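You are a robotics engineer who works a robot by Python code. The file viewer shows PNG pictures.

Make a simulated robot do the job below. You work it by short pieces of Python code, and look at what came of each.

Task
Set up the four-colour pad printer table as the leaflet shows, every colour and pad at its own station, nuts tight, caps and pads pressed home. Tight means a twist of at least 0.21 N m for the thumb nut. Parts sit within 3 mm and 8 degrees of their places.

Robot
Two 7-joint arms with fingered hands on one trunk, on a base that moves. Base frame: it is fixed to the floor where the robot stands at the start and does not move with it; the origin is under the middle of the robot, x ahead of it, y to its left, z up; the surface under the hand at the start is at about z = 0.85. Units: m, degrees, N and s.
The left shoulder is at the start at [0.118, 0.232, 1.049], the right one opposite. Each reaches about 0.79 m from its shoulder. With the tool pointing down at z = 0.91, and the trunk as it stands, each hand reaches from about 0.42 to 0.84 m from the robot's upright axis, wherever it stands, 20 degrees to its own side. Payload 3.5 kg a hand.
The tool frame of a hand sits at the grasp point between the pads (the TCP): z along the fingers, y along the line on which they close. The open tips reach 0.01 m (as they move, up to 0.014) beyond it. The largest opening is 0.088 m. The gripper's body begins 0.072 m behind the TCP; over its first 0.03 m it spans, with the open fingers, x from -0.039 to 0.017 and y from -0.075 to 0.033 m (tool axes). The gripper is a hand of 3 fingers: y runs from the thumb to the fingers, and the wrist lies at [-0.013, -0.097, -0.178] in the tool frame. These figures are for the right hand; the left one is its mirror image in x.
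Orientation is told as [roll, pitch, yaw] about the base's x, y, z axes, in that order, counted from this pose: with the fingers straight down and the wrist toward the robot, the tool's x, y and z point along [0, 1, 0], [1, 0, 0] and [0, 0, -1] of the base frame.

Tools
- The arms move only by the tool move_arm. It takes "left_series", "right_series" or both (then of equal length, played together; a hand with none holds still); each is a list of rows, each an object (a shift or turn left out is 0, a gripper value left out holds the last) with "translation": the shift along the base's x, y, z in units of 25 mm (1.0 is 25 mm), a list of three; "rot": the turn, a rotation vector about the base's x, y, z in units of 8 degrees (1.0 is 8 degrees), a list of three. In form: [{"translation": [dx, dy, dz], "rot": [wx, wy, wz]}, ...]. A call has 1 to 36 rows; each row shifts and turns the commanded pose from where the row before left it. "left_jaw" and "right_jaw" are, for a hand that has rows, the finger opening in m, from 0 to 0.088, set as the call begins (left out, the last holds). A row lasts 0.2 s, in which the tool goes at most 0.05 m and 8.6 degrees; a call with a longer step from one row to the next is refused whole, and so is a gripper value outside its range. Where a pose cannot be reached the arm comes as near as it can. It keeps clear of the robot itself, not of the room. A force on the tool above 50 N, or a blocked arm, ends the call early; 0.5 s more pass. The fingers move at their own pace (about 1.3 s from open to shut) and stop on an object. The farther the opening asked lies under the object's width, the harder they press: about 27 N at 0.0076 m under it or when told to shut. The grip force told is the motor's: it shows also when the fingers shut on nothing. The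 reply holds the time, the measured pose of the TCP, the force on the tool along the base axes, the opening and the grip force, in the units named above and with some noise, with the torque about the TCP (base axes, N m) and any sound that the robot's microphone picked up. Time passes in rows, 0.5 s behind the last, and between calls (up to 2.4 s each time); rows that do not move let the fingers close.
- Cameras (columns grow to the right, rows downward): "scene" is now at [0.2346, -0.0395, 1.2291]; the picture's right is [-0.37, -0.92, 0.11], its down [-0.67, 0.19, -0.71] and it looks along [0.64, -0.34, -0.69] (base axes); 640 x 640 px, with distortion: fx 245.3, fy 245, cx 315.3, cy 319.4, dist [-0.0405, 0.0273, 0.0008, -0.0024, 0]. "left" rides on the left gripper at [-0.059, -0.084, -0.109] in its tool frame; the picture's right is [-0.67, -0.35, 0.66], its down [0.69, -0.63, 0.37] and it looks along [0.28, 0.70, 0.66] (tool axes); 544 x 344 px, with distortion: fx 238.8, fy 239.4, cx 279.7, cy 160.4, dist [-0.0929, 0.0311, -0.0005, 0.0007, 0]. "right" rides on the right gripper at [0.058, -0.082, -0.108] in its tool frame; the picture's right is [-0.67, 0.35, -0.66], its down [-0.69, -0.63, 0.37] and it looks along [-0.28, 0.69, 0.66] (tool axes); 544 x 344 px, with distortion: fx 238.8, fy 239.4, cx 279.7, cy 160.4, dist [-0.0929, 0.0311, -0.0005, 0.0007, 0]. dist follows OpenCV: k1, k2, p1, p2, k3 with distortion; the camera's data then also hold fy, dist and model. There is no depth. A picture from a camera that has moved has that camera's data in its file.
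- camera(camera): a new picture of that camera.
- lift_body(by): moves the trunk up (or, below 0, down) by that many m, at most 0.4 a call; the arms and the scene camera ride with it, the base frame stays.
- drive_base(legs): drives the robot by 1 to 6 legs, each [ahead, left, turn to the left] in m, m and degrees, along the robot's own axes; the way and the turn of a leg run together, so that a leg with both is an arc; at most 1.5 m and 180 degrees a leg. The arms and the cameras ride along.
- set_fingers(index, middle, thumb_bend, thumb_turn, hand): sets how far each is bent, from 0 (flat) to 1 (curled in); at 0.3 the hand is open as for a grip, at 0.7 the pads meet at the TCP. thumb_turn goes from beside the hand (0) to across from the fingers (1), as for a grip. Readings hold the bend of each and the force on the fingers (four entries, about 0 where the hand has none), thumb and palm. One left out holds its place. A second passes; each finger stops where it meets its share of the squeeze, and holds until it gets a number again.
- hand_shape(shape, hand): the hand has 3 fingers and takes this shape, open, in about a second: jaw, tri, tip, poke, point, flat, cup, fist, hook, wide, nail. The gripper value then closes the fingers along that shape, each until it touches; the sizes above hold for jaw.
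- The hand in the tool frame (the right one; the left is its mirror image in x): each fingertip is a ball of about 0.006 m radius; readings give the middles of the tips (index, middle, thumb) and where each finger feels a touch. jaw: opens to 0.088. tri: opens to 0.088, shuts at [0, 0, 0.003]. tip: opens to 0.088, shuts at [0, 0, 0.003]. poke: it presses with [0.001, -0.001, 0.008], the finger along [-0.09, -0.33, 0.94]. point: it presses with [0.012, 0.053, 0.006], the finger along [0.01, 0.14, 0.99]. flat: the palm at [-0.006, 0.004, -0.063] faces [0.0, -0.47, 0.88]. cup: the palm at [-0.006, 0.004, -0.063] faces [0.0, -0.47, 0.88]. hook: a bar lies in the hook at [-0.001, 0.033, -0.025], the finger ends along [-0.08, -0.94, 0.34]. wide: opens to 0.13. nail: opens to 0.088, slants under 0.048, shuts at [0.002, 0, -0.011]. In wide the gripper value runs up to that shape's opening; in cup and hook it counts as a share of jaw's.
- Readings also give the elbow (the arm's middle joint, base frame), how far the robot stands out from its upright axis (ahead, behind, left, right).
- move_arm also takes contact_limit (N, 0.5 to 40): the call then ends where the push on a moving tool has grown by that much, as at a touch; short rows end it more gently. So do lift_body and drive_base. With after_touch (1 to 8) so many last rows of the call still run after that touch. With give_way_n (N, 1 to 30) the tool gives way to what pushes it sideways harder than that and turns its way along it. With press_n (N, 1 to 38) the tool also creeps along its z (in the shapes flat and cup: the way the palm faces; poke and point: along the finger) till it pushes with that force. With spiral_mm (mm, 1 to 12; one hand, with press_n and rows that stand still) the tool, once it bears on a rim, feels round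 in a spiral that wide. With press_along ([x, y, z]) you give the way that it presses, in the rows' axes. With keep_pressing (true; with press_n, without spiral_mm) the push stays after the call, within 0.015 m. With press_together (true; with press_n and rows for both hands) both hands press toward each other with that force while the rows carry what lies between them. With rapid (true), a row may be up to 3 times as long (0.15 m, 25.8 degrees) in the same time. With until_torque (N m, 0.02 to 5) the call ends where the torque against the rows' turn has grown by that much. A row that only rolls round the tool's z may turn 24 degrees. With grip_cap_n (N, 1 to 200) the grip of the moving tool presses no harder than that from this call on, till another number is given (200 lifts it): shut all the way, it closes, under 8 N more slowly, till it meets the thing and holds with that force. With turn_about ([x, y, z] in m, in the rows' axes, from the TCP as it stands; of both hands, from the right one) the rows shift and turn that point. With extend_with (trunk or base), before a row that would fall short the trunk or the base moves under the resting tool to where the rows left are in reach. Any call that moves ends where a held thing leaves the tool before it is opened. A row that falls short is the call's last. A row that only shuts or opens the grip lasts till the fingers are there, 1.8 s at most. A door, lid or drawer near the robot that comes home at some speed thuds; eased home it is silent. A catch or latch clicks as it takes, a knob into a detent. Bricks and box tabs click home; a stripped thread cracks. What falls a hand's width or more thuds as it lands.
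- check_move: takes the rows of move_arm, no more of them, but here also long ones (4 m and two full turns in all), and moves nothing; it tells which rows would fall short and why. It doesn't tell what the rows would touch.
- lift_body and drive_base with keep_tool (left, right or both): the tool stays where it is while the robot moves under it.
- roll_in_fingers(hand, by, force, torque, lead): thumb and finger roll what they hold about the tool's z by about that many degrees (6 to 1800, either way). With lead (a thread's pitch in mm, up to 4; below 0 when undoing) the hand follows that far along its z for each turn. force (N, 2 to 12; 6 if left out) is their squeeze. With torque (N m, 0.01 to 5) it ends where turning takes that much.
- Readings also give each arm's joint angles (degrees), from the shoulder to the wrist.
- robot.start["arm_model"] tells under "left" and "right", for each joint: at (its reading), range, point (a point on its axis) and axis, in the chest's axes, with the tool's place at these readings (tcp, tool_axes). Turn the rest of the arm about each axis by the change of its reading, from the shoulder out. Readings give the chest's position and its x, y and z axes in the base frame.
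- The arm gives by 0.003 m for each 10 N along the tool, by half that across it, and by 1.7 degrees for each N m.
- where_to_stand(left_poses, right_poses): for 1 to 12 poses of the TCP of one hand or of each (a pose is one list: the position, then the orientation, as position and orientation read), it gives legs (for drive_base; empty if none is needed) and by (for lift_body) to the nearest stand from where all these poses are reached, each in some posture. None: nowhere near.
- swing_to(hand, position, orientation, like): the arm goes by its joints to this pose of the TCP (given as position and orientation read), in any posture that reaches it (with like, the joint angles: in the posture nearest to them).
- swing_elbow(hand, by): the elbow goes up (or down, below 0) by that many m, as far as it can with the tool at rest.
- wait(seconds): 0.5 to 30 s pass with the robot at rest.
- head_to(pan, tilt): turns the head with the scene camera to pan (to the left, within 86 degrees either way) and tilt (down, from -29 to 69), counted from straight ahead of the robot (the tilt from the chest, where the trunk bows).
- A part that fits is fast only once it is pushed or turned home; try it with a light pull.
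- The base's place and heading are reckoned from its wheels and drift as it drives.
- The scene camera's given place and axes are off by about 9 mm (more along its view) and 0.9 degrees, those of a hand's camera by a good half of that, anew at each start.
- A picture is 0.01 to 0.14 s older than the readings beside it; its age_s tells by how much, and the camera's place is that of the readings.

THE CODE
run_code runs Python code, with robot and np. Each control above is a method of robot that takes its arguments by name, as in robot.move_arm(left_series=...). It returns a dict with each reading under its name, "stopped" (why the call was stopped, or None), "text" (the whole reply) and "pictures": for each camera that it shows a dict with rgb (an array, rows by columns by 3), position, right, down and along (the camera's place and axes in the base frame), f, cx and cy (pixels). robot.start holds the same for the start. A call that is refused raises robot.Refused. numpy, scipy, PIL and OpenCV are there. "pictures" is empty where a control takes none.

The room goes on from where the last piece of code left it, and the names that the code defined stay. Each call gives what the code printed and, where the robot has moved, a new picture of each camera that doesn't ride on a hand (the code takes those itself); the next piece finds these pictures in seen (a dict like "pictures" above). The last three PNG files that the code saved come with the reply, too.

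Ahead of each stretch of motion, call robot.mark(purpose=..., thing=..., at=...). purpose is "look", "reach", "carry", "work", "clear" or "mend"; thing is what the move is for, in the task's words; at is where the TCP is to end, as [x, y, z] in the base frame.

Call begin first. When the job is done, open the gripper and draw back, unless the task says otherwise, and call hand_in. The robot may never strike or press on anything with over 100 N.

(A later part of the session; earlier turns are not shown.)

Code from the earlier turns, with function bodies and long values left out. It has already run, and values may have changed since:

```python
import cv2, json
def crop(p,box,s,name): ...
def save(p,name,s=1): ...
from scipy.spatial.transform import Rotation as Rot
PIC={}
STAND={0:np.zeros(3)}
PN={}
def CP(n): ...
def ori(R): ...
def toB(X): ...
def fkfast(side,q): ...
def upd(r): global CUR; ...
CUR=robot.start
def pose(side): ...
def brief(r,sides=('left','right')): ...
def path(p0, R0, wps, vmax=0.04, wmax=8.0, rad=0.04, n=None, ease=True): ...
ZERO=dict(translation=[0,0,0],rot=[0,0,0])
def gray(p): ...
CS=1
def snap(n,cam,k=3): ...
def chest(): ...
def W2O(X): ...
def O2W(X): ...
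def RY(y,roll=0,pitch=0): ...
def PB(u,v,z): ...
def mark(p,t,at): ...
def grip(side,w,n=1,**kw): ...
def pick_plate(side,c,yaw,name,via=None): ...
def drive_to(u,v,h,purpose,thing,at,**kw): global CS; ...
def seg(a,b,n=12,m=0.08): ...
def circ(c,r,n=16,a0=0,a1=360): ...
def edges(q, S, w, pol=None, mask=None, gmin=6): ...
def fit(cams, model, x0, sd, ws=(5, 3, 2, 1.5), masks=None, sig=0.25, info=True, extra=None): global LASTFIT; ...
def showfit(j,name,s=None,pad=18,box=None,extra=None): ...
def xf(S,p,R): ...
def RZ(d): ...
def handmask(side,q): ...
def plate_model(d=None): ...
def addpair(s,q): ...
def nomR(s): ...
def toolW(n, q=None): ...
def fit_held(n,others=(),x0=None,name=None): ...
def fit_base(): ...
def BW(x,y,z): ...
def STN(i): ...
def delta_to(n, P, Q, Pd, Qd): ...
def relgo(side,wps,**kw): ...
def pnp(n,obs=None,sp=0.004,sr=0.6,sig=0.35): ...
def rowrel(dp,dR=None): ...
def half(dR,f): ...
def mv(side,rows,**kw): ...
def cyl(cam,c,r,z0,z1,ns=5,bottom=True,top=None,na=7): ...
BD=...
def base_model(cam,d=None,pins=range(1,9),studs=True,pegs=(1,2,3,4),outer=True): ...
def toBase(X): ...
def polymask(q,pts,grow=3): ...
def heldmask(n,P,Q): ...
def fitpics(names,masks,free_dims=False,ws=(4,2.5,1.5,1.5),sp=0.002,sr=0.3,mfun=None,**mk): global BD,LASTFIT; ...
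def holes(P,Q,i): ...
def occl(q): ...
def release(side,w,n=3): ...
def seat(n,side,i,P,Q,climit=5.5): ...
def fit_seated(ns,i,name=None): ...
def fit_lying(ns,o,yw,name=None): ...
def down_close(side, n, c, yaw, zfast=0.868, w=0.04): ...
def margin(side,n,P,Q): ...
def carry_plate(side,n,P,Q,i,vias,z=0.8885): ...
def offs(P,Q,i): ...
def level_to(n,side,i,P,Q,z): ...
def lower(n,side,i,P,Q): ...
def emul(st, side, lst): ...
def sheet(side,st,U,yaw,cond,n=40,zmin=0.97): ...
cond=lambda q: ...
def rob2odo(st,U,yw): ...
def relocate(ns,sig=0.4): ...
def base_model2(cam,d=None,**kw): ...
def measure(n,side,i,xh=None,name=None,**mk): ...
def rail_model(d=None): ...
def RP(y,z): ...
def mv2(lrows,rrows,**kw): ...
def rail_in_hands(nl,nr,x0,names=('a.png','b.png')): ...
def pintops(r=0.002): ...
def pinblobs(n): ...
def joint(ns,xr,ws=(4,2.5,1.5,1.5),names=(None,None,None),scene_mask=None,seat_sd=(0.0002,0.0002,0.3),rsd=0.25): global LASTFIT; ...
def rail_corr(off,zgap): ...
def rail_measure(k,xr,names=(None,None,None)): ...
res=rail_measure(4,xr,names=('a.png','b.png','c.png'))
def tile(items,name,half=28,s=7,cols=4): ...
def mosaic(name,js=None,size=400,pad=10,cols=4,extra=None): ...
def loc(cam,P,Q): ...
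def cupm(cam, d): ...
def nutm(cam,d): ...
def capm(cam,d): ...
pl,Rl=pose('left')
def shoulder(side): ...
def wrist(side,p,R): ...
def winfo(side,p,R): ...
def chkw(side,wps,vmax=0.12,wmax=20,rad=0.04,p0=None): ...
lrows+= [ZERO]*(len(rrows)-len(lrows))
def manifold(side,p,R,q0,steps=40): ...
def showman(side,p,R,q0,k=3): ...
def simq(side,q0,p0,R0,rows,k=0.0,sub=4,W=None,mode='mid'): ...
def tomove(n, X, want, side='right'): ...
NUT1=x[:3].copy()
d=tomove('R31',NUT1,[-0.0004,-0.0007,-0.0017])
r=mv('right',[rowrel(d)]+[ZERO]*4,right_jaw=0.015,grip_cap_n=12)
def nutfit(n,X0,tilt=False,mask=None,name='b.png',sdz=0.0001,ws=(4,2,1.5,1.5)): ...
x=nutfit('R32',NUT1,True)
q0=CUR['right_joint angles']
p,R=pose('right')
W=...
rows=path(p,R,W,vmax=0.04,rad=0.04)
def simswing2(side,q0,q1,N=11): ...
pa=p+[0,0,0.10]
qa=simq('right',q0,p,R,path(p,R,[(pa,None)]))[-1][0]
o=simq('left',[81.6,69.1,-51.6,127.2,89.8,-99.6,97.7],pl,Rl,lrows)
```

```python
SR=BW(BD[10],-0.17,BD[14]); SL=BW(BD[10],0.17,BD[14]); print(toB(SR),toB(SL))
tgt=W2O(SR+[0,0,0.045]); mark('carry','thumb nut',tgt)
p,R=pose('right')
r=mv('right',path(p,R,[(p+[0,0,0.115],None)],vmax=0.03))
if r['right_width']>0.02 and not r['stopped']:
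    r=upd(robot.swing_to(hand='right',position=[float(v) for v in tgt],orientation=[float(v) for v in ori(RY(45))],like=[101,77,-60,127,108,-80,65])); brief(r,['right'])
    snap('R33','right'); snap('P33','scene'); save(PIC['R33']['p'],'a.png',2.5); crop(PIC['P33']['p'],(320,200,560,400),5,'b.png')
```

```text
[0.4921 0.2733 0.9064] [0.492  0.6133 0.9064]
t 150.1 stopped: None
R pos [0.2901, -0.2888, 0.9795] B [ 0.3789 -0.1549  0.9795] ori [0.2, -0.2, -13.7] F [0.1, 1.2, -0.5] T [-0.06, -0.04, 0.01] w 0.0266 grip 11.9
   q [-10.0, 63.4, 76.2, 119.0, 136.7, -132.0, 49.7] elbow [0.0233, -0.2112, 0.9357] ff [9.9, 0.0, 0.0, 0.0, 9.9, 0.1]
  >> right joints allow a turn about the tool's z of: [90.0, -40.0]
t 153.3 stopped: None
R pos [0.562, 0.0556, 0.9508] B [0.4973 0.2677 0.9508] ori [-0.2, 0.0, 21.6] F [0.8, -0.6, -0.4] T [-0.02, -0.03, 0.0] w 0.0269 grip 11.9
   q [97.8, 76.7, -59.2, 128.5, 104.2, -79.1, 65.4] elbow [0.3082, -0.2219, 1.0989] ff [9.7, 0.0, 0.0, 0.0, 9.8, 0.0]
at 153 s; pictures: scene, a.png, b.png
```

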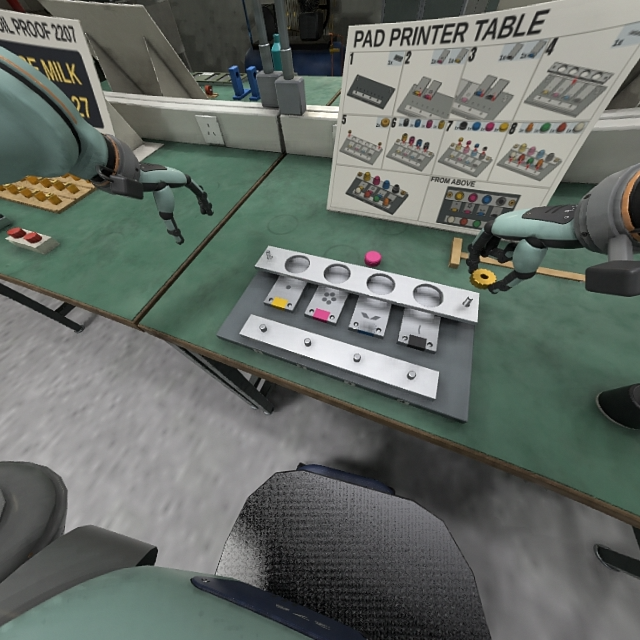

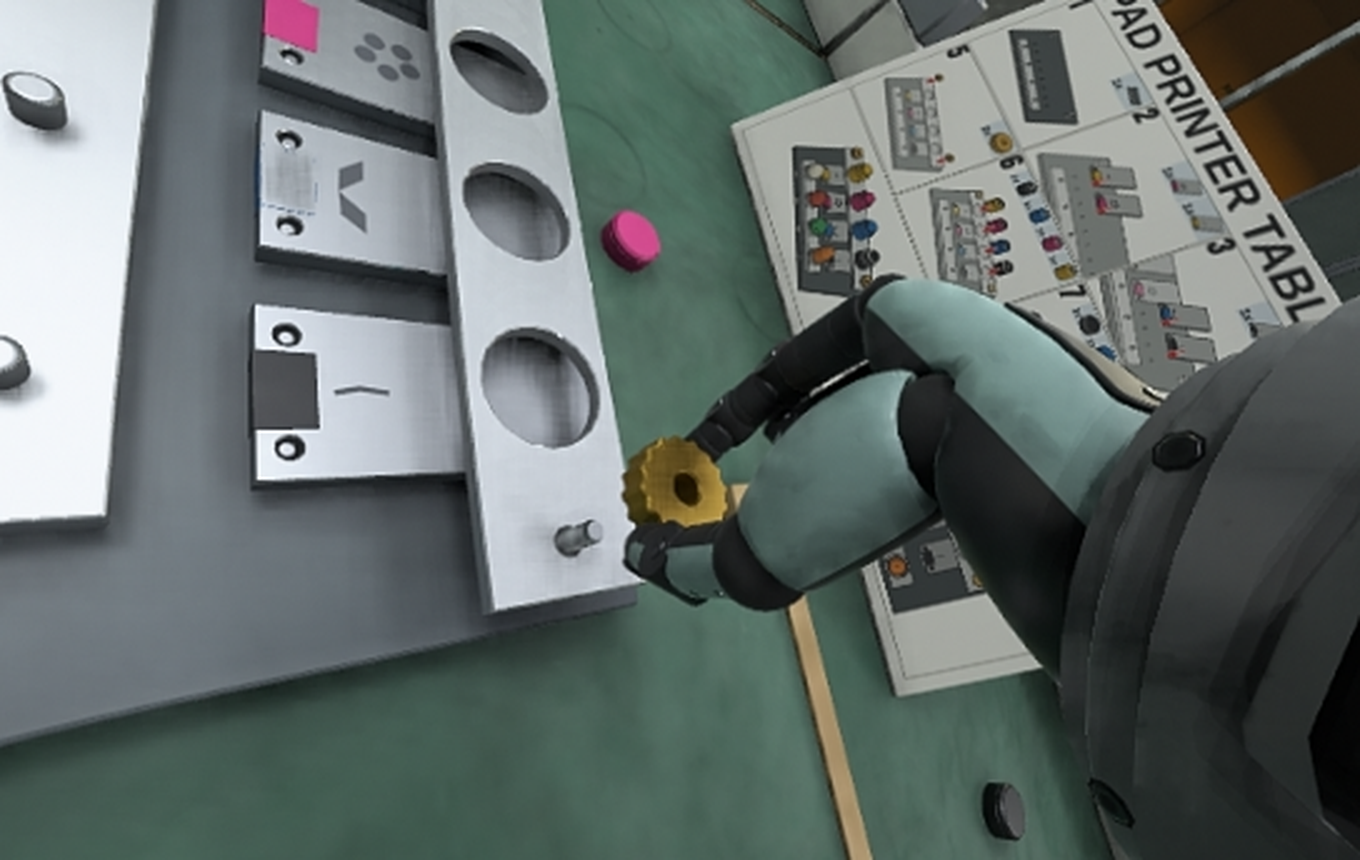

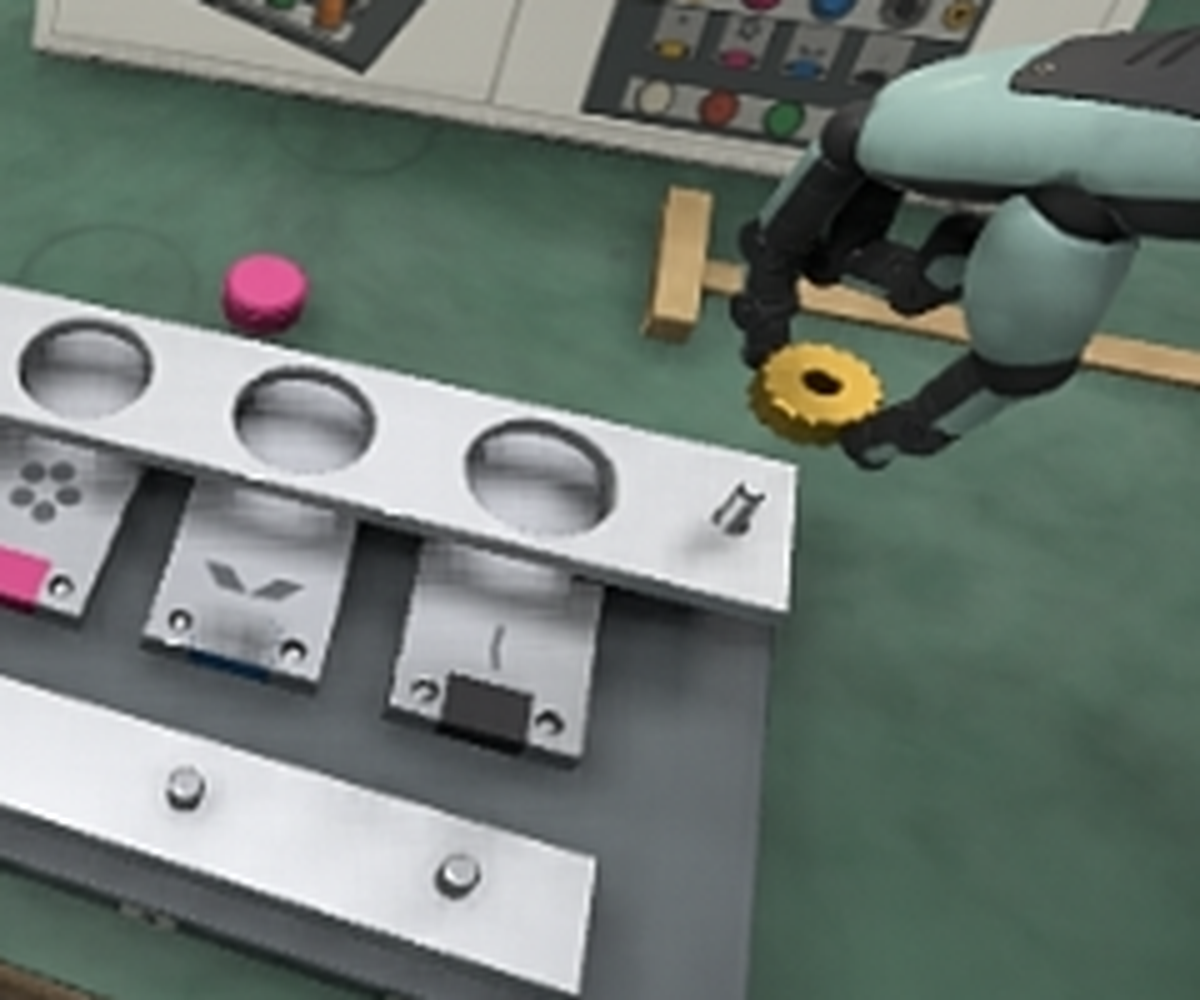

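```python
xr=np.array(res[0]); PN['P33']=PN['P4r'].copy()
res=joint(['R33','P33'],xr,ws=(6,4,2.5,1.5,1.5),names=('a.png',None)); xr=np.array(res[0])
def studm(cam,top=True):
    return np.vstack([cyl(cam,np.zeros(2),0.0039,-0.013,-0.001,6,False,(0.0034,-0.0003))])
def heldfit(ns,mfun,X0,masks=None,tilt=4,name=None,ws=(4,2.5,1.5,1.5),sdp=0.003,sdz=0.003,size=600,pad=20,x0t=(0,0)):
    cams=[CP(n) for n in ns]; TR=lambda x:(x[:3],Rot.from_euler('xy',x[3:5],degrees=True).as_matrix())
    x=fit(cams,lambda x:[xf(mfun(loc(c['position'],*TR(x))),*TR(x)) for c in cams],np.r_[X0,x0t],[sdp,sdp,sdz]+[tilt]*2,ws=ws,masks=masks)
    if name: mosaic(name,size=size,pad=pad)
    return x
p,R=toolW('R33'); print('tool',toB(p))
xs=heldfit(['R33','P33'],studm,SR,tilt=0.001,name='b.png',ws=(2,1.5,1.5),sdp=0.001,sdz=0.0005); print('stud',toB(xs[:3]),(xs[:3]-SR)*1000)
NM=np.zeros((344,544),np.uint8); cv2.fillPoly(NM,[np.array([(248,209),(268,208),(274,211),(290,207),(296,200),(330,200),(330,260),(240,260)])],1); NM=NM>0
nutm0=lambda cam:nutm(cam,[0.0141,0.0046,0.0095])
xn=heldfit(['R33','P33'],nutm0,p+R@[-0.0003,-0.0004,-0.002],masks=[NM,None],name='c.png'); print('nut',toB(xn[:3]),xn[3:],'in tool',(xn[:3]-p)@R,'off stud',(xn[:3]-xs[:3])*1000)
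```

```text
R33 corr [ 1.41 -0.29 -1.72] [-0.1   0.21 -0.11] n 501 med 0.18
P33 corr [ 1.74  0.42 -1.8 ] [-0.08  0.1  -0.19] n 430 med 0.13
plates [[0.15, 0.38, -0.75], [-0.0, -0.41, -1.09], [0.04, 0.06, 1.29], [0.25, -0.42, 1.07]]
rail [0.4921 0.4432 0.8906] [-0.03  0.06 -0.07]
hole mouths off stud tops (L,R) mm [[0.23, -0.15, -21.92], [-0.29, -0.15, -21.72]]
tool [0.4936 0.2749 0.9494]
  fit n=36/38 med 0.08 px, inl 0.89 sd [0.0002 0.0001 0.0003 0.001  0.001 ]
stud [0.4924 0.2731 0.9066] [ 0.1118 -0.3346  0.1639]
  fit n=103/120 med 0.22 px, inl 0.86 sd [0.0002 0.0001 0.0002 0.5569 0.4445]
nut [0.4936 0.2749 0.9511] [-1.1922  0.3488] in tool [-0.     -0.     -0.0017] off stud [ 1.8304  1.2088 44.5202]
at 153 s; pictures: a.png, b.png, c.png
```

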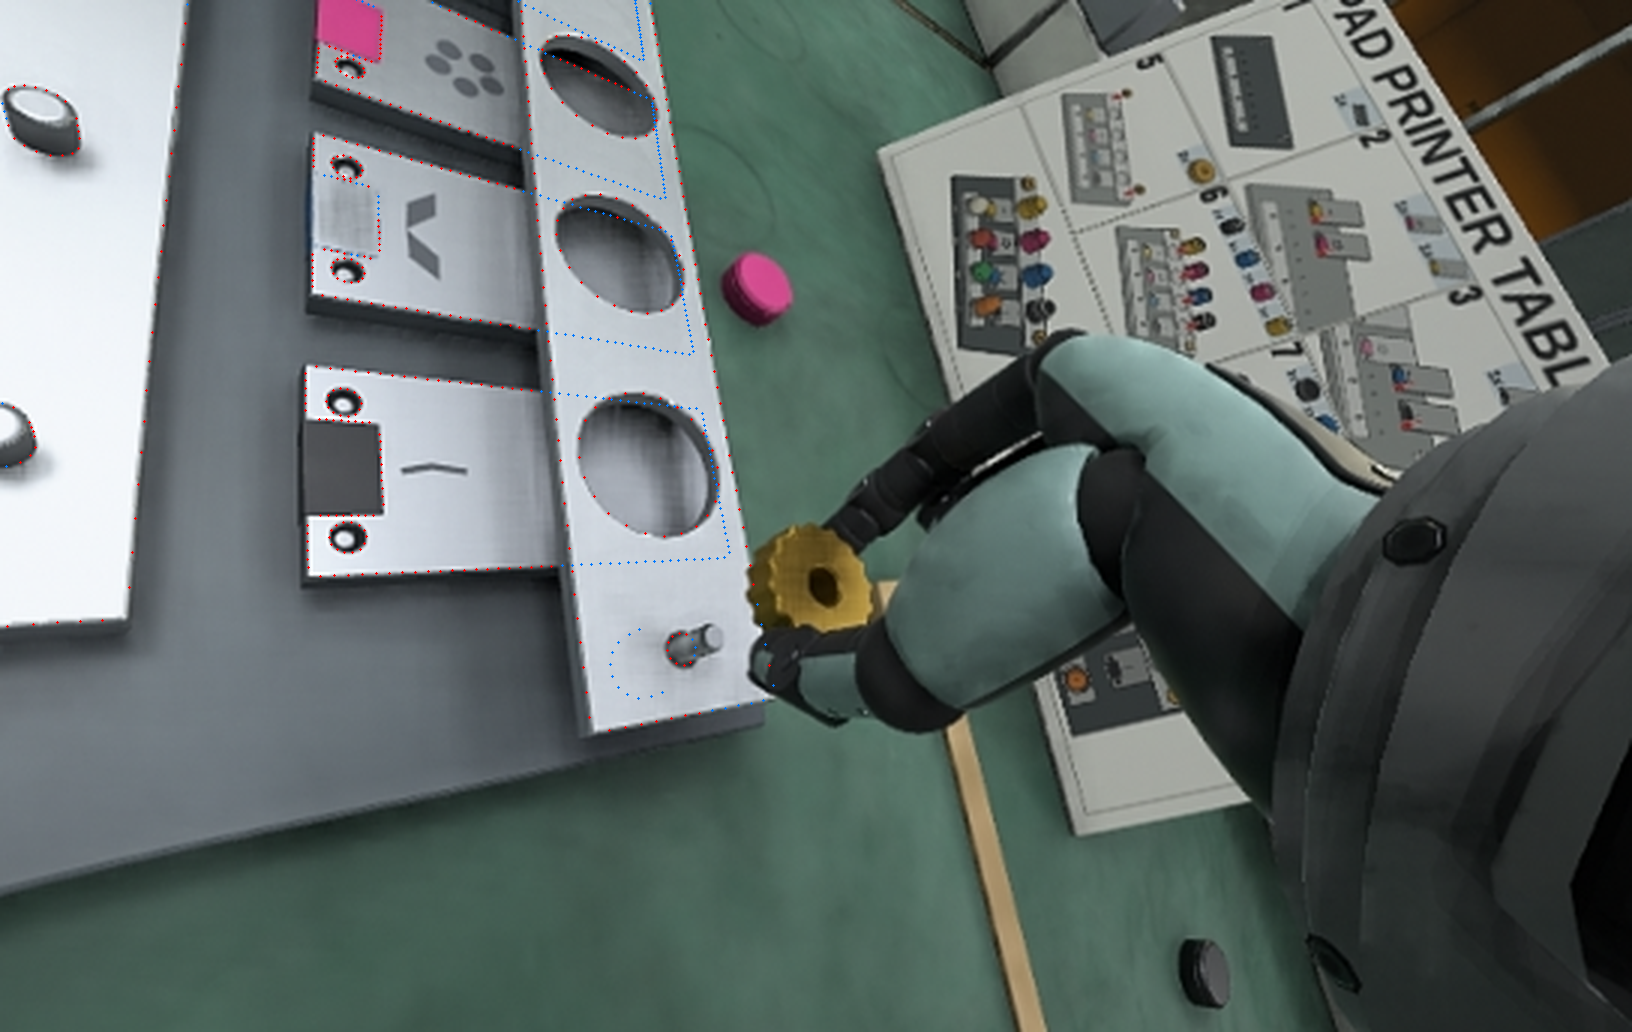

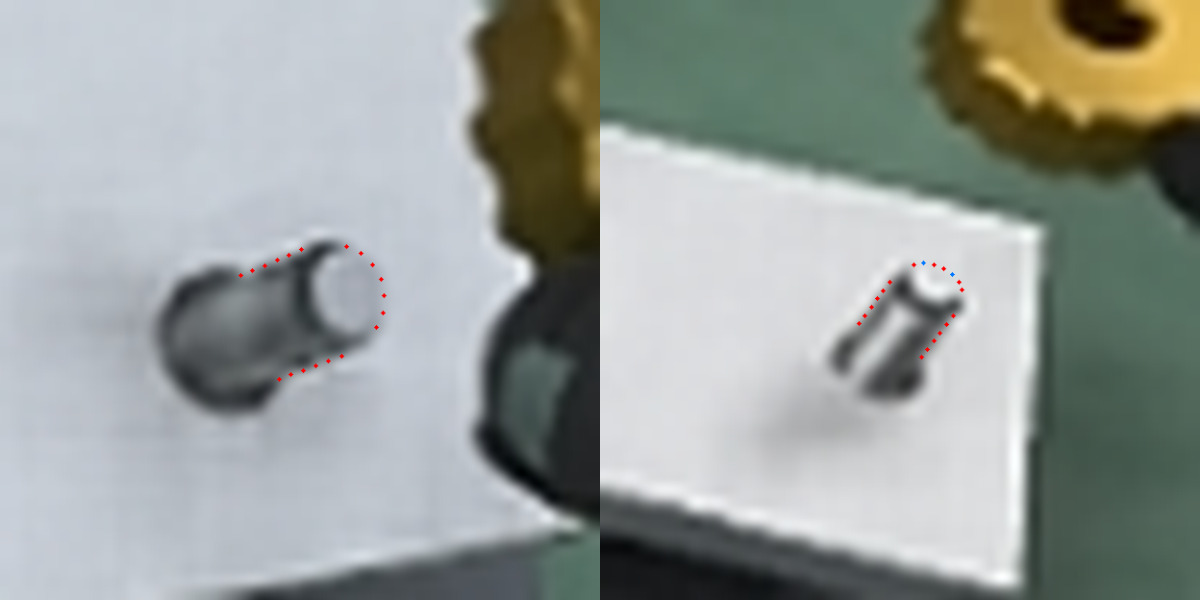

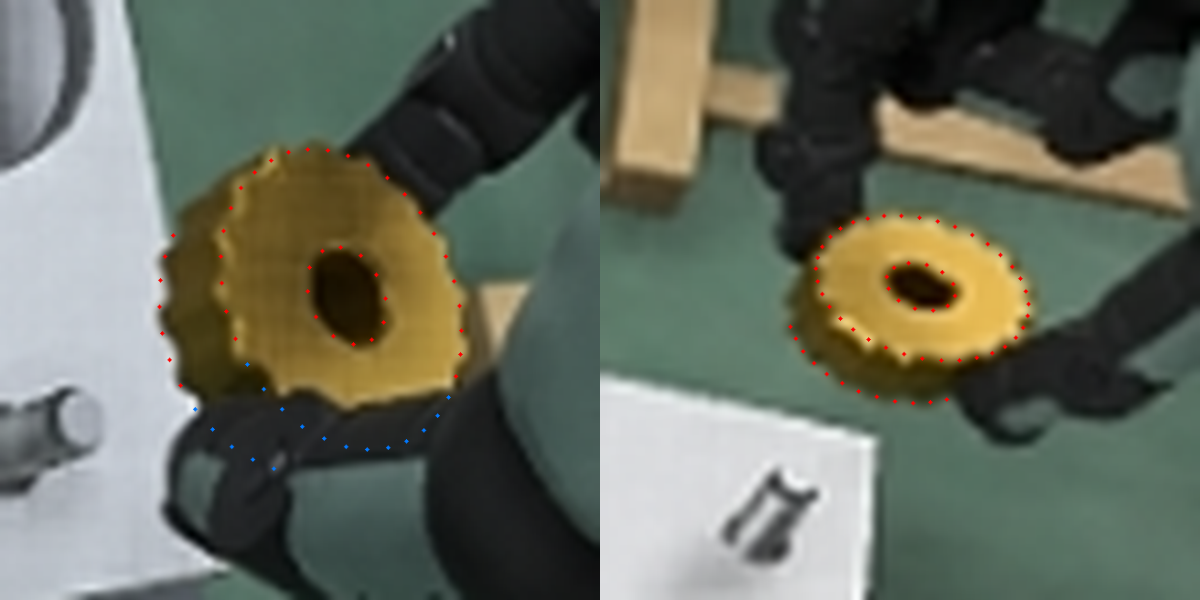

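```python
STUD=xs[:3].copy(); NT=np.array([0,0,-0.0017])
Zo=RZ(-np.degrees(STAND[CS][2]))
d=Zo@(STUD+[0,0,0.019]-xn[:3]); p,R=pose('right'); mark('carry','thumb nut',p+d+[0,0,-0.006])
r=mv('right',path(p,R,[(p+d*[1,1,0.6],None),(p+d,None)],vmax=0.01,rad=0.008)+[ZERO])
CNT=[33]
def look(cams=('right','scene'),k=2,names=None,ws=(5,3,2,1.5)):
    global xr
    CNT[0]+=1; ns=[]
    for c in cams:
        n={'right':'R','left':'L','scene':'P'}[c]+str(CNT[0]); snap(n,c,k); ns.append(n)
        prev=[m for m in PIC if m!=n and PIC[m]['cam']==c and m in PN and PIC[m]['stand']==CS]
        if prev and c=='scene': PN[n]=PN[prev[-1]].copy()
    return ns
ns=look(); res=joint(ns,xr,ws=(5,3,2,1.5),names=())
p,R=toolW(ns[0]); xn=heldfit(ns,nutm0,p+R@NT,masks=[NM,None],name='c.png',pad=30)
print('tool',toB(p),'nut',toB(xn[:3]),xn[3:],'in tool',(xn[:3]-p)@R,'off stud',(xn[:3]-STUD)*1000)
```

```text
t 154.7 stopped: None
R pos [0.5612, 0.0542, 0.9265] B [0.4971 0.2661 0.9265] ori [-0.2, 0.0, 21.6] F [-0.3, 0.4, -0.1] T [0.04, 0.0, 0.01] w 0.0269 grip 12.3
   q [93.9, 76.5, -60.0, 130.0, 98.9, -76.7, 65.7] elbow [0.3081, -0.2276, 1.0844] ff [9.7, 0.0, 0.1, 0.0, 9.7, 0.0]
  >> right joints allow a turn about the tool's z of: [120.0, -90.0]
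R34 corr [ 0.6   0.26 -1.05] [-0.05  0.15 -0.07] n 428 med 0.21
P34 corr [ 0.44  0.61 -1.26] [-0.09  0.03 -0.19] n 426 med 0.13
plates [[0.06, 0.39, -0.76], [-0.03, -0.47, -1.16], [0.22, 0.03, 1.35], [0.17, -0.38, 0.92]]
rail [0.492  0.4431 0.8907] [ 0.07  0.09 -0.02]
hole mouths off stud tops (L,R) mm [[-0.0, -0.27, -21.46], [-0.24, -0.27, -21.89]]
  fit n=103/120 med 0.24 px, inl 0.85 sd [0.0002 0.0001 0.0002 0.6099 0.5294]
tool [0.4913 0.2723 0.924 ] nut [0.4916 0.2724 0.9256] [-1.4829  0.1393] in tool [-0.0001  0.0003 -0.0015] off stud [-0.9749 -0.2891 19.0018]
at 155 s; pictures: scene, c.png
```

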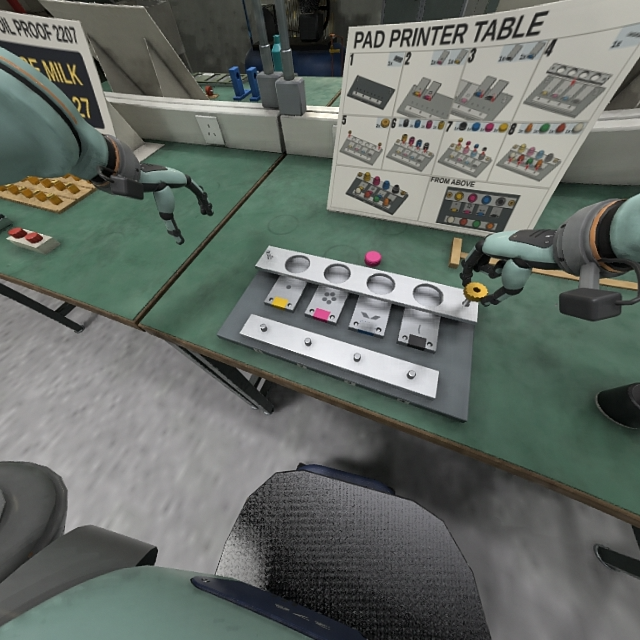

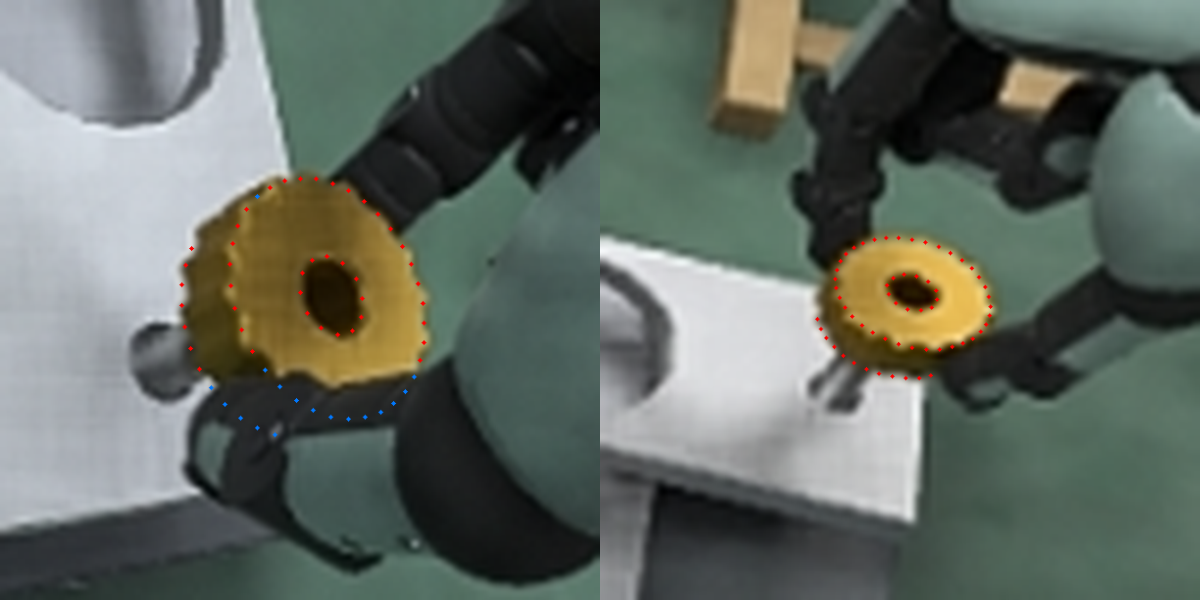

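```python
d=Zo@((STUD+SR)/2-xn[:3]); d[2]=0; print(d)
rows=[rowrel(d+[0,0,-0.001])]+[rowrel([0,0,-0.0015])]*12
r=mv('right',rows,contact_limit=3)
ns=look(); res=joint(ns,xr,ws=(5,3,2,1.5),names=())
p,R=toolW(ns[0]); xn=heldfit(ns,nutm0,p+R@NT,masks=[NM,None],name='c.png',pad=30)
print('tool',toB(p),'nut',toB(xn[:3]),xn[3:],'in tool',(xn[:3]-p)@R,'off stud',(xn[:3]-STUD)*1000)
```

```text
[0.0009 0.0004 0.    ]
t 157.9 stopped: stopped in row 13 (right hand): the force on the tool changed by as much as was asked; the commanded pose now lies on the row's line, as far along as the tool got
R pos [0.5609, 0.054, 0.9112] B [0.4969 0.2658 0.9112] ori [-0.2, 0.0, 21.6] F [-0.4, -1.1, 0.1] T [0.04, -0.03, -0.01] w 0.0262 grip 11.4
   q [91.8, 75.9, -60.6, 130.5, 95.7, -75.5, 66.1] elbow [0.3094, -0.2294, 1.0777] ff [10.2, 0.0, 0.0, 0.0, 10.3, 0.0]
  >> right joints allow a turn about the tool's z of: [130.0, -100.0]
  >> stopped in row 13 (right hand): the force on the tool changed by as much as was asked; the commanded pose now lies on the row's line, as far along as the tool got
R35 corr [ 0.37 -0.04  0.1 ] [ 0.01  0.12 -0.14] n 383 med 0.21
P35 corr [ 0.33  0.39 -1.38] [-0.07  0.01 -0.22] n 421 med 0.12
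plates [[0.23, 0.43, -0.73], [0.07, -0.35, -1.36], [0.1, 0.0, 1.47], [0.2, -0.4, 1.02]]
rail [0.4917 0.4429 0.891 ] [ 0.07 -0.13 -0.11]
hole mouths off stud tops (L,R) mm [[0.0, -0.47, -21.17], [-0.74, -0.47, -21.57]]
  fit n=104/120 med 0.24 px, inl 0.78 sd [0.0002 0.0001 0.0002 0.8094 0.5681]
tool [0.492  0.2729 0.909 ] nut [0.492  0.2732 0.9111] [-1.1848 -0.1432] in tool [ 0.0002  0.0003 -0.0021] off stud [-0.2596  0.2773  4.5185]
at 158 s; pictures: scene, c.png
```

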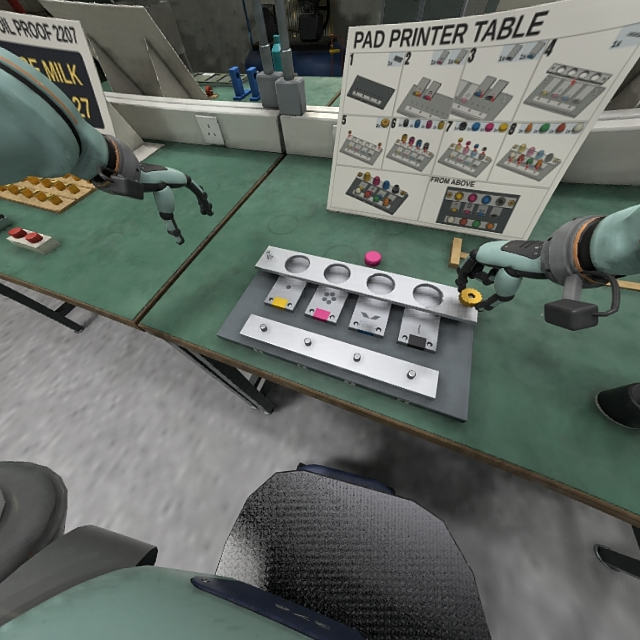

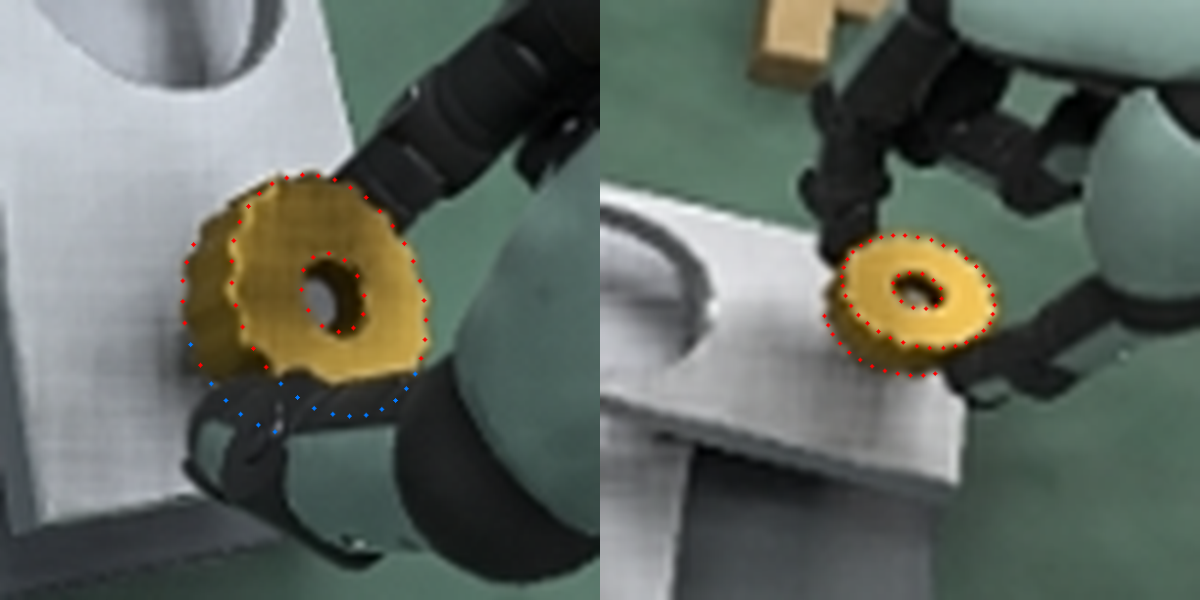

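```python
p,R=pose('right'); mark('work','thumb nut',p+[0,0,-0.006])
r=upd(robot.roll_in_fingers(hand='right',by=360,lead=1.5,torque=0.3,force=7)); brief(r,['right']); print(r['right_fingertips'])
def nutlook(STUD,X0=None,cams=('right','scene')):
    global res
    ns=look(cams); res=joint(ns,xr,ws=(5,3,2,1.5),names=())
    p,R=toolW(ns[0]); xn=heldfit(ns,nutm0,p+R@NT if X0 is None else X0,masks=[NM]+[None]*(len(ns)-1),name='c.png',pad=30)
    print('tool',toB(p),'nut',toB(xn[:3]),xn[3:],'in tool',(xn[:3]-p)@R,'off stud',(xn[:3]-STUD)*1000); return xn
xn=nutlook(STUD)
```

```text
t 178.4 stopped: None
R pos [0.562, 0.0537, 0.9088] B [0.498  0.2659 0.9088] ori [-0.2, 0.1, 21.6] F [0.8, 0.0, -0.1] T [0.01, 0.0, -0.03] w 0.032 grip 0.0
   q [91.6, 75.9, -60.7, 130.5, 95.4, -75.5, 66.0] elbow [0.3104, -0.2281, 1.0749] ff [0.0, 0.1, 0.0, 0.0, 0.0, 0.0]
  >> fingers rolled: 359.0
  >> strokes: 10
[[0.0058, 0.0219, 0.0035], [-0.0078, -0.0014, -0.0435], [-0.0054, -0.0207, 0.0012]]
R36 corr [-0.31  1.05 -0.47] [ 0.07  0.07 -0.08] n 372 med 0.20
P36 corr [ 0.85  0.46 -1.23] [-0.06  0.08 -0.23] n 426 med 0.13
plates [[0.17, 0.26, -0.77], [0.06, -0.39, -1.41], [0.08, 0.04, 1.3], [0.14, -0.36, 0.98]]
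rail [0.4917 0.4429 0.8907] [-0.01 -0.01 -0.2 ]
hole mouths off stud tops (L,R) mm [[0.33, -0.41, -21.69], [-0.99, -0.41, -21.61]]
  fit n=104/120 med 0.27 px, inl 0.73 sd [0.0002 0.0001 0.0002 0.6419 0.4574]
tool [0.4923 0.2728 0.9072] nut [0.4916 0.2735 0.9095] [-2.1732  1.1283] in tool [ 0.0009  0.     -0.0024] off stud [-0.5498  0.6896  2.9565]
at 178 s; pictures: scene, c.png
```

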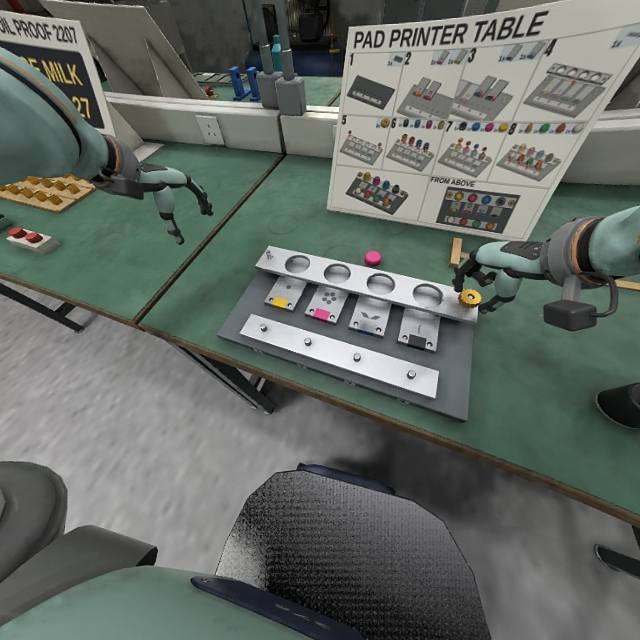

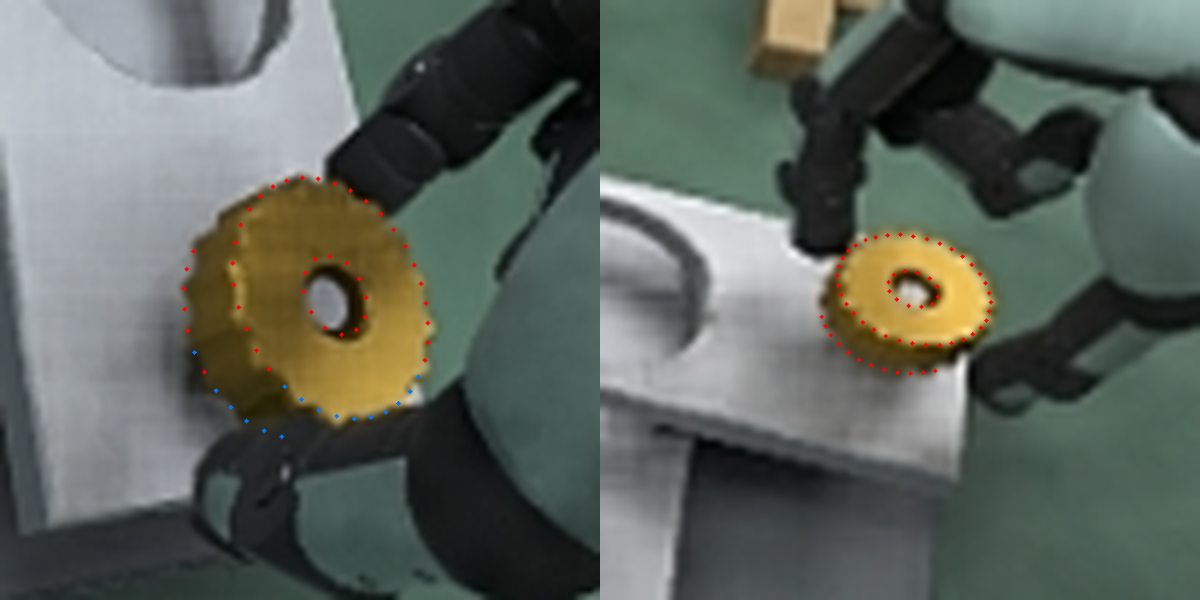

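```python
r=upd(robot.roll_in_fingers(hand='right',by=1080,lead=1.7,torque=0.3,force=7)); brief(r,['right']); print(r['right_fingertips'])
xn=nutlook(STUD)
```

```text
t 275.3 stopped: None
R pos [0.5592, 0.0672, 0.8993] B [0.4902 0.2773 0.8993] ori [0.2, 0.5, 43.1] F [0.2, -0.4, 0.0] T [-0.04, 0.03, 0.04] w 0.0554 grip 0.2
   q [114.1, 78.9, -88.9, 126.0, 107.4, -50.2, 28.8] elbow [0.3051, -0.2194, 1.1299] ff [0.0, 0.0, 0.1, 0.1, 0.1, 0.0]
  >> fingers rolled: 1080.0
  >> strokes: 26
[[0.0002, 0.0341, 0.0035], [-0.0065, -0.0026, -0.0399], [0.0009, -0.0354, 0.0027]]
R37 corr [ 0.08 -0.03 -0.73] [-0.06  0.08 -0.3 ] n 534 med 0.23
P37 corr [ 0.52  1.09 -1.86] [-0.15 -0.01 -0.27] n 427 med 0.14
plates [[0.29, -0.11, -0.98], [0.04, -0.42, -1.12], [0.19, -0.03, 1.29], [0.23, -0.42, 0.97]]
rail [0.4922 0.4429 0.8907] [-0.01  0.09 -0.24]
hole mouths off stud tops (L,R) mm [[0.91, -0.42, -21.77], [-0.61, -0.42, -21.7]]
  fit n=61/120 med 0.41 px, inl 0.66 sd [0.0002 0.0001 0.0003 0.7715 0.5123]
tool [0.484  0.2844 0.8983] nut [0.4772 0.2835 0.9051] [-3.87    3.8911] in tool [ 0.0059 -0.0036 -0.0067] off stud [-9.986  15.4282 -1.4471]
at 275 s; pictures: scene, c.png
```

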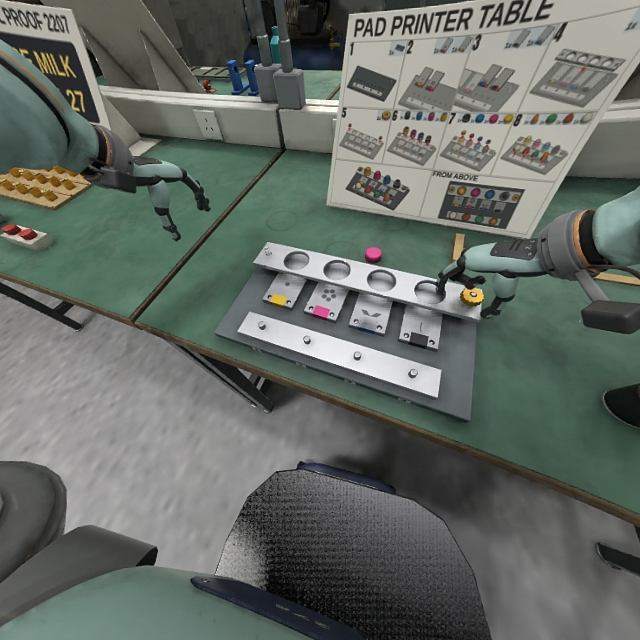

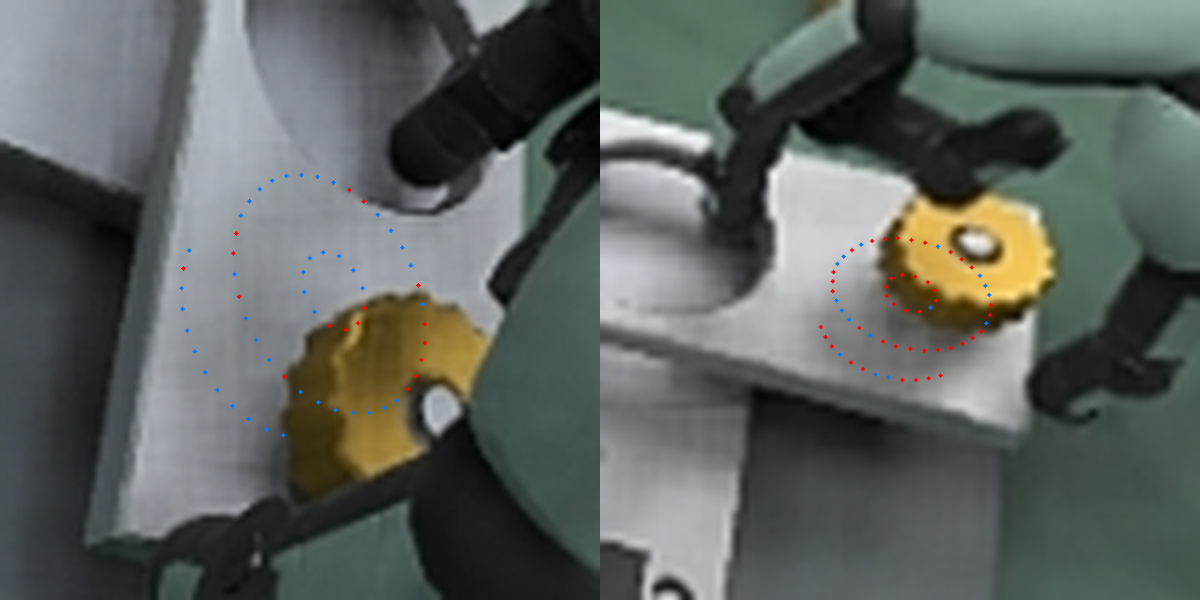

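```python
print(r['text'])
ns=['R37','P37']
NM2=np.zeros((344,544),np.uint8); cv2.fillPoly(NM2,[np.array([(240,250),(270,236),(290,224),(297,200),(330,190),(330,280),(240,280)])],1); NM2=NM2>0
xn=heldfit(ns,nutm0,STUD+[0,0,0.0],masks=[NM2,None],name='c.png',pad=30,tilt=2); print(toB(xn[:3]),xn[3:],(xn[:3]-STUD)*1000)
save(PIC['R37']['p'],'a.png',2.5); crop(PIC['P37']['p'],(400,230,560,370),8,'b.png')
```

```text
time_s: 275.3
left_position: [0.7307, 0.4915, 0.9551]
left_orientation: [-0.3, 0.0, -23.3]
left_contact_force: [-0.1, -0.5, -0.3]
left_mean force: [-0.04, -0.13, 0.27]
left_wrist_torque: [0.01, -0.02, -0.02]
left_width: 0.0698
left_finger_force: 0.0
left_shape: jaw
left_bend: [0.39, 0.39, 0.38, 0.99]
left_finger forces: [0.0, 0.1, 0.1, 0.0, 0.0, 0.1]
left_fingertips: [[-0.0053, 0.0404, 0.0037], [0.0102, 0.0401, 0.0031], [-0.0002, -0.0404, 0.0027]]
left_joint angles: [66.0, 102.1, -34.4, 116.1, 109.1, -74.7, 54.0]
left_elbow: [0.4482, 0.7514, 1.0995]
right_position: [0.5592, 0.0672, 0.8993]
right_orientation: [0.2, 0.5, 43.1]
right_contact_force: [0.2, -0.4, 0.0]
right_mean force: [-0.35, 0.17, 2.29]
right_wrist_torque: [-0.04, 0.03, 0.04]
right_width: 0.0554
right_finger_force: 0.2
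right_shape: tip
right_bend: [0.44, 0.93, 0.44, 1.0]
right_finger forces: [0.0, 0.0, 0.1, 0.1, 0.1, 0.0]
right_fingertips: [[0.0002, 0.0341, 0.0035], [-0.0065, -0.0026, -0.0399], [0.0009, -0.0354, 0.0027]]
right_joint angles: [114.1, 78.9, -88.9, 126.0, 107.4, -50.2, 28.8]
right_elbow: [0.3051, -0.2194, 1.1299]
trunk travel left (down, up): [-0.119, 0.336]
robot x, y, heading: [0.126, 0.3018, -15.1]
stands out: [0.594, 0.251, 0.593, 0.522]
chest position: [0.1877, 0.2849, 1.0311]
chest axes: [[0.9214, -0.2522, -0.2958], [0.2638, 0.9646, -0.0006], [0.2855, -0.0775, 0.9552]]
head pan, tilt: [15.0, 42.0]
fingers rolled: 1080.0
strokes: 26
  fit n=89/120 med 0.30 px, inl 0.78 sd [0.0002 0.0001 0.0002 0.8479 0.743 ]
[0.4921 0.273  0.906 ] [-1.167  -0.1363] [-0.2423  0.0404 -0.5423]
at 275 s; pictures: c.png, a.png, b.png
```

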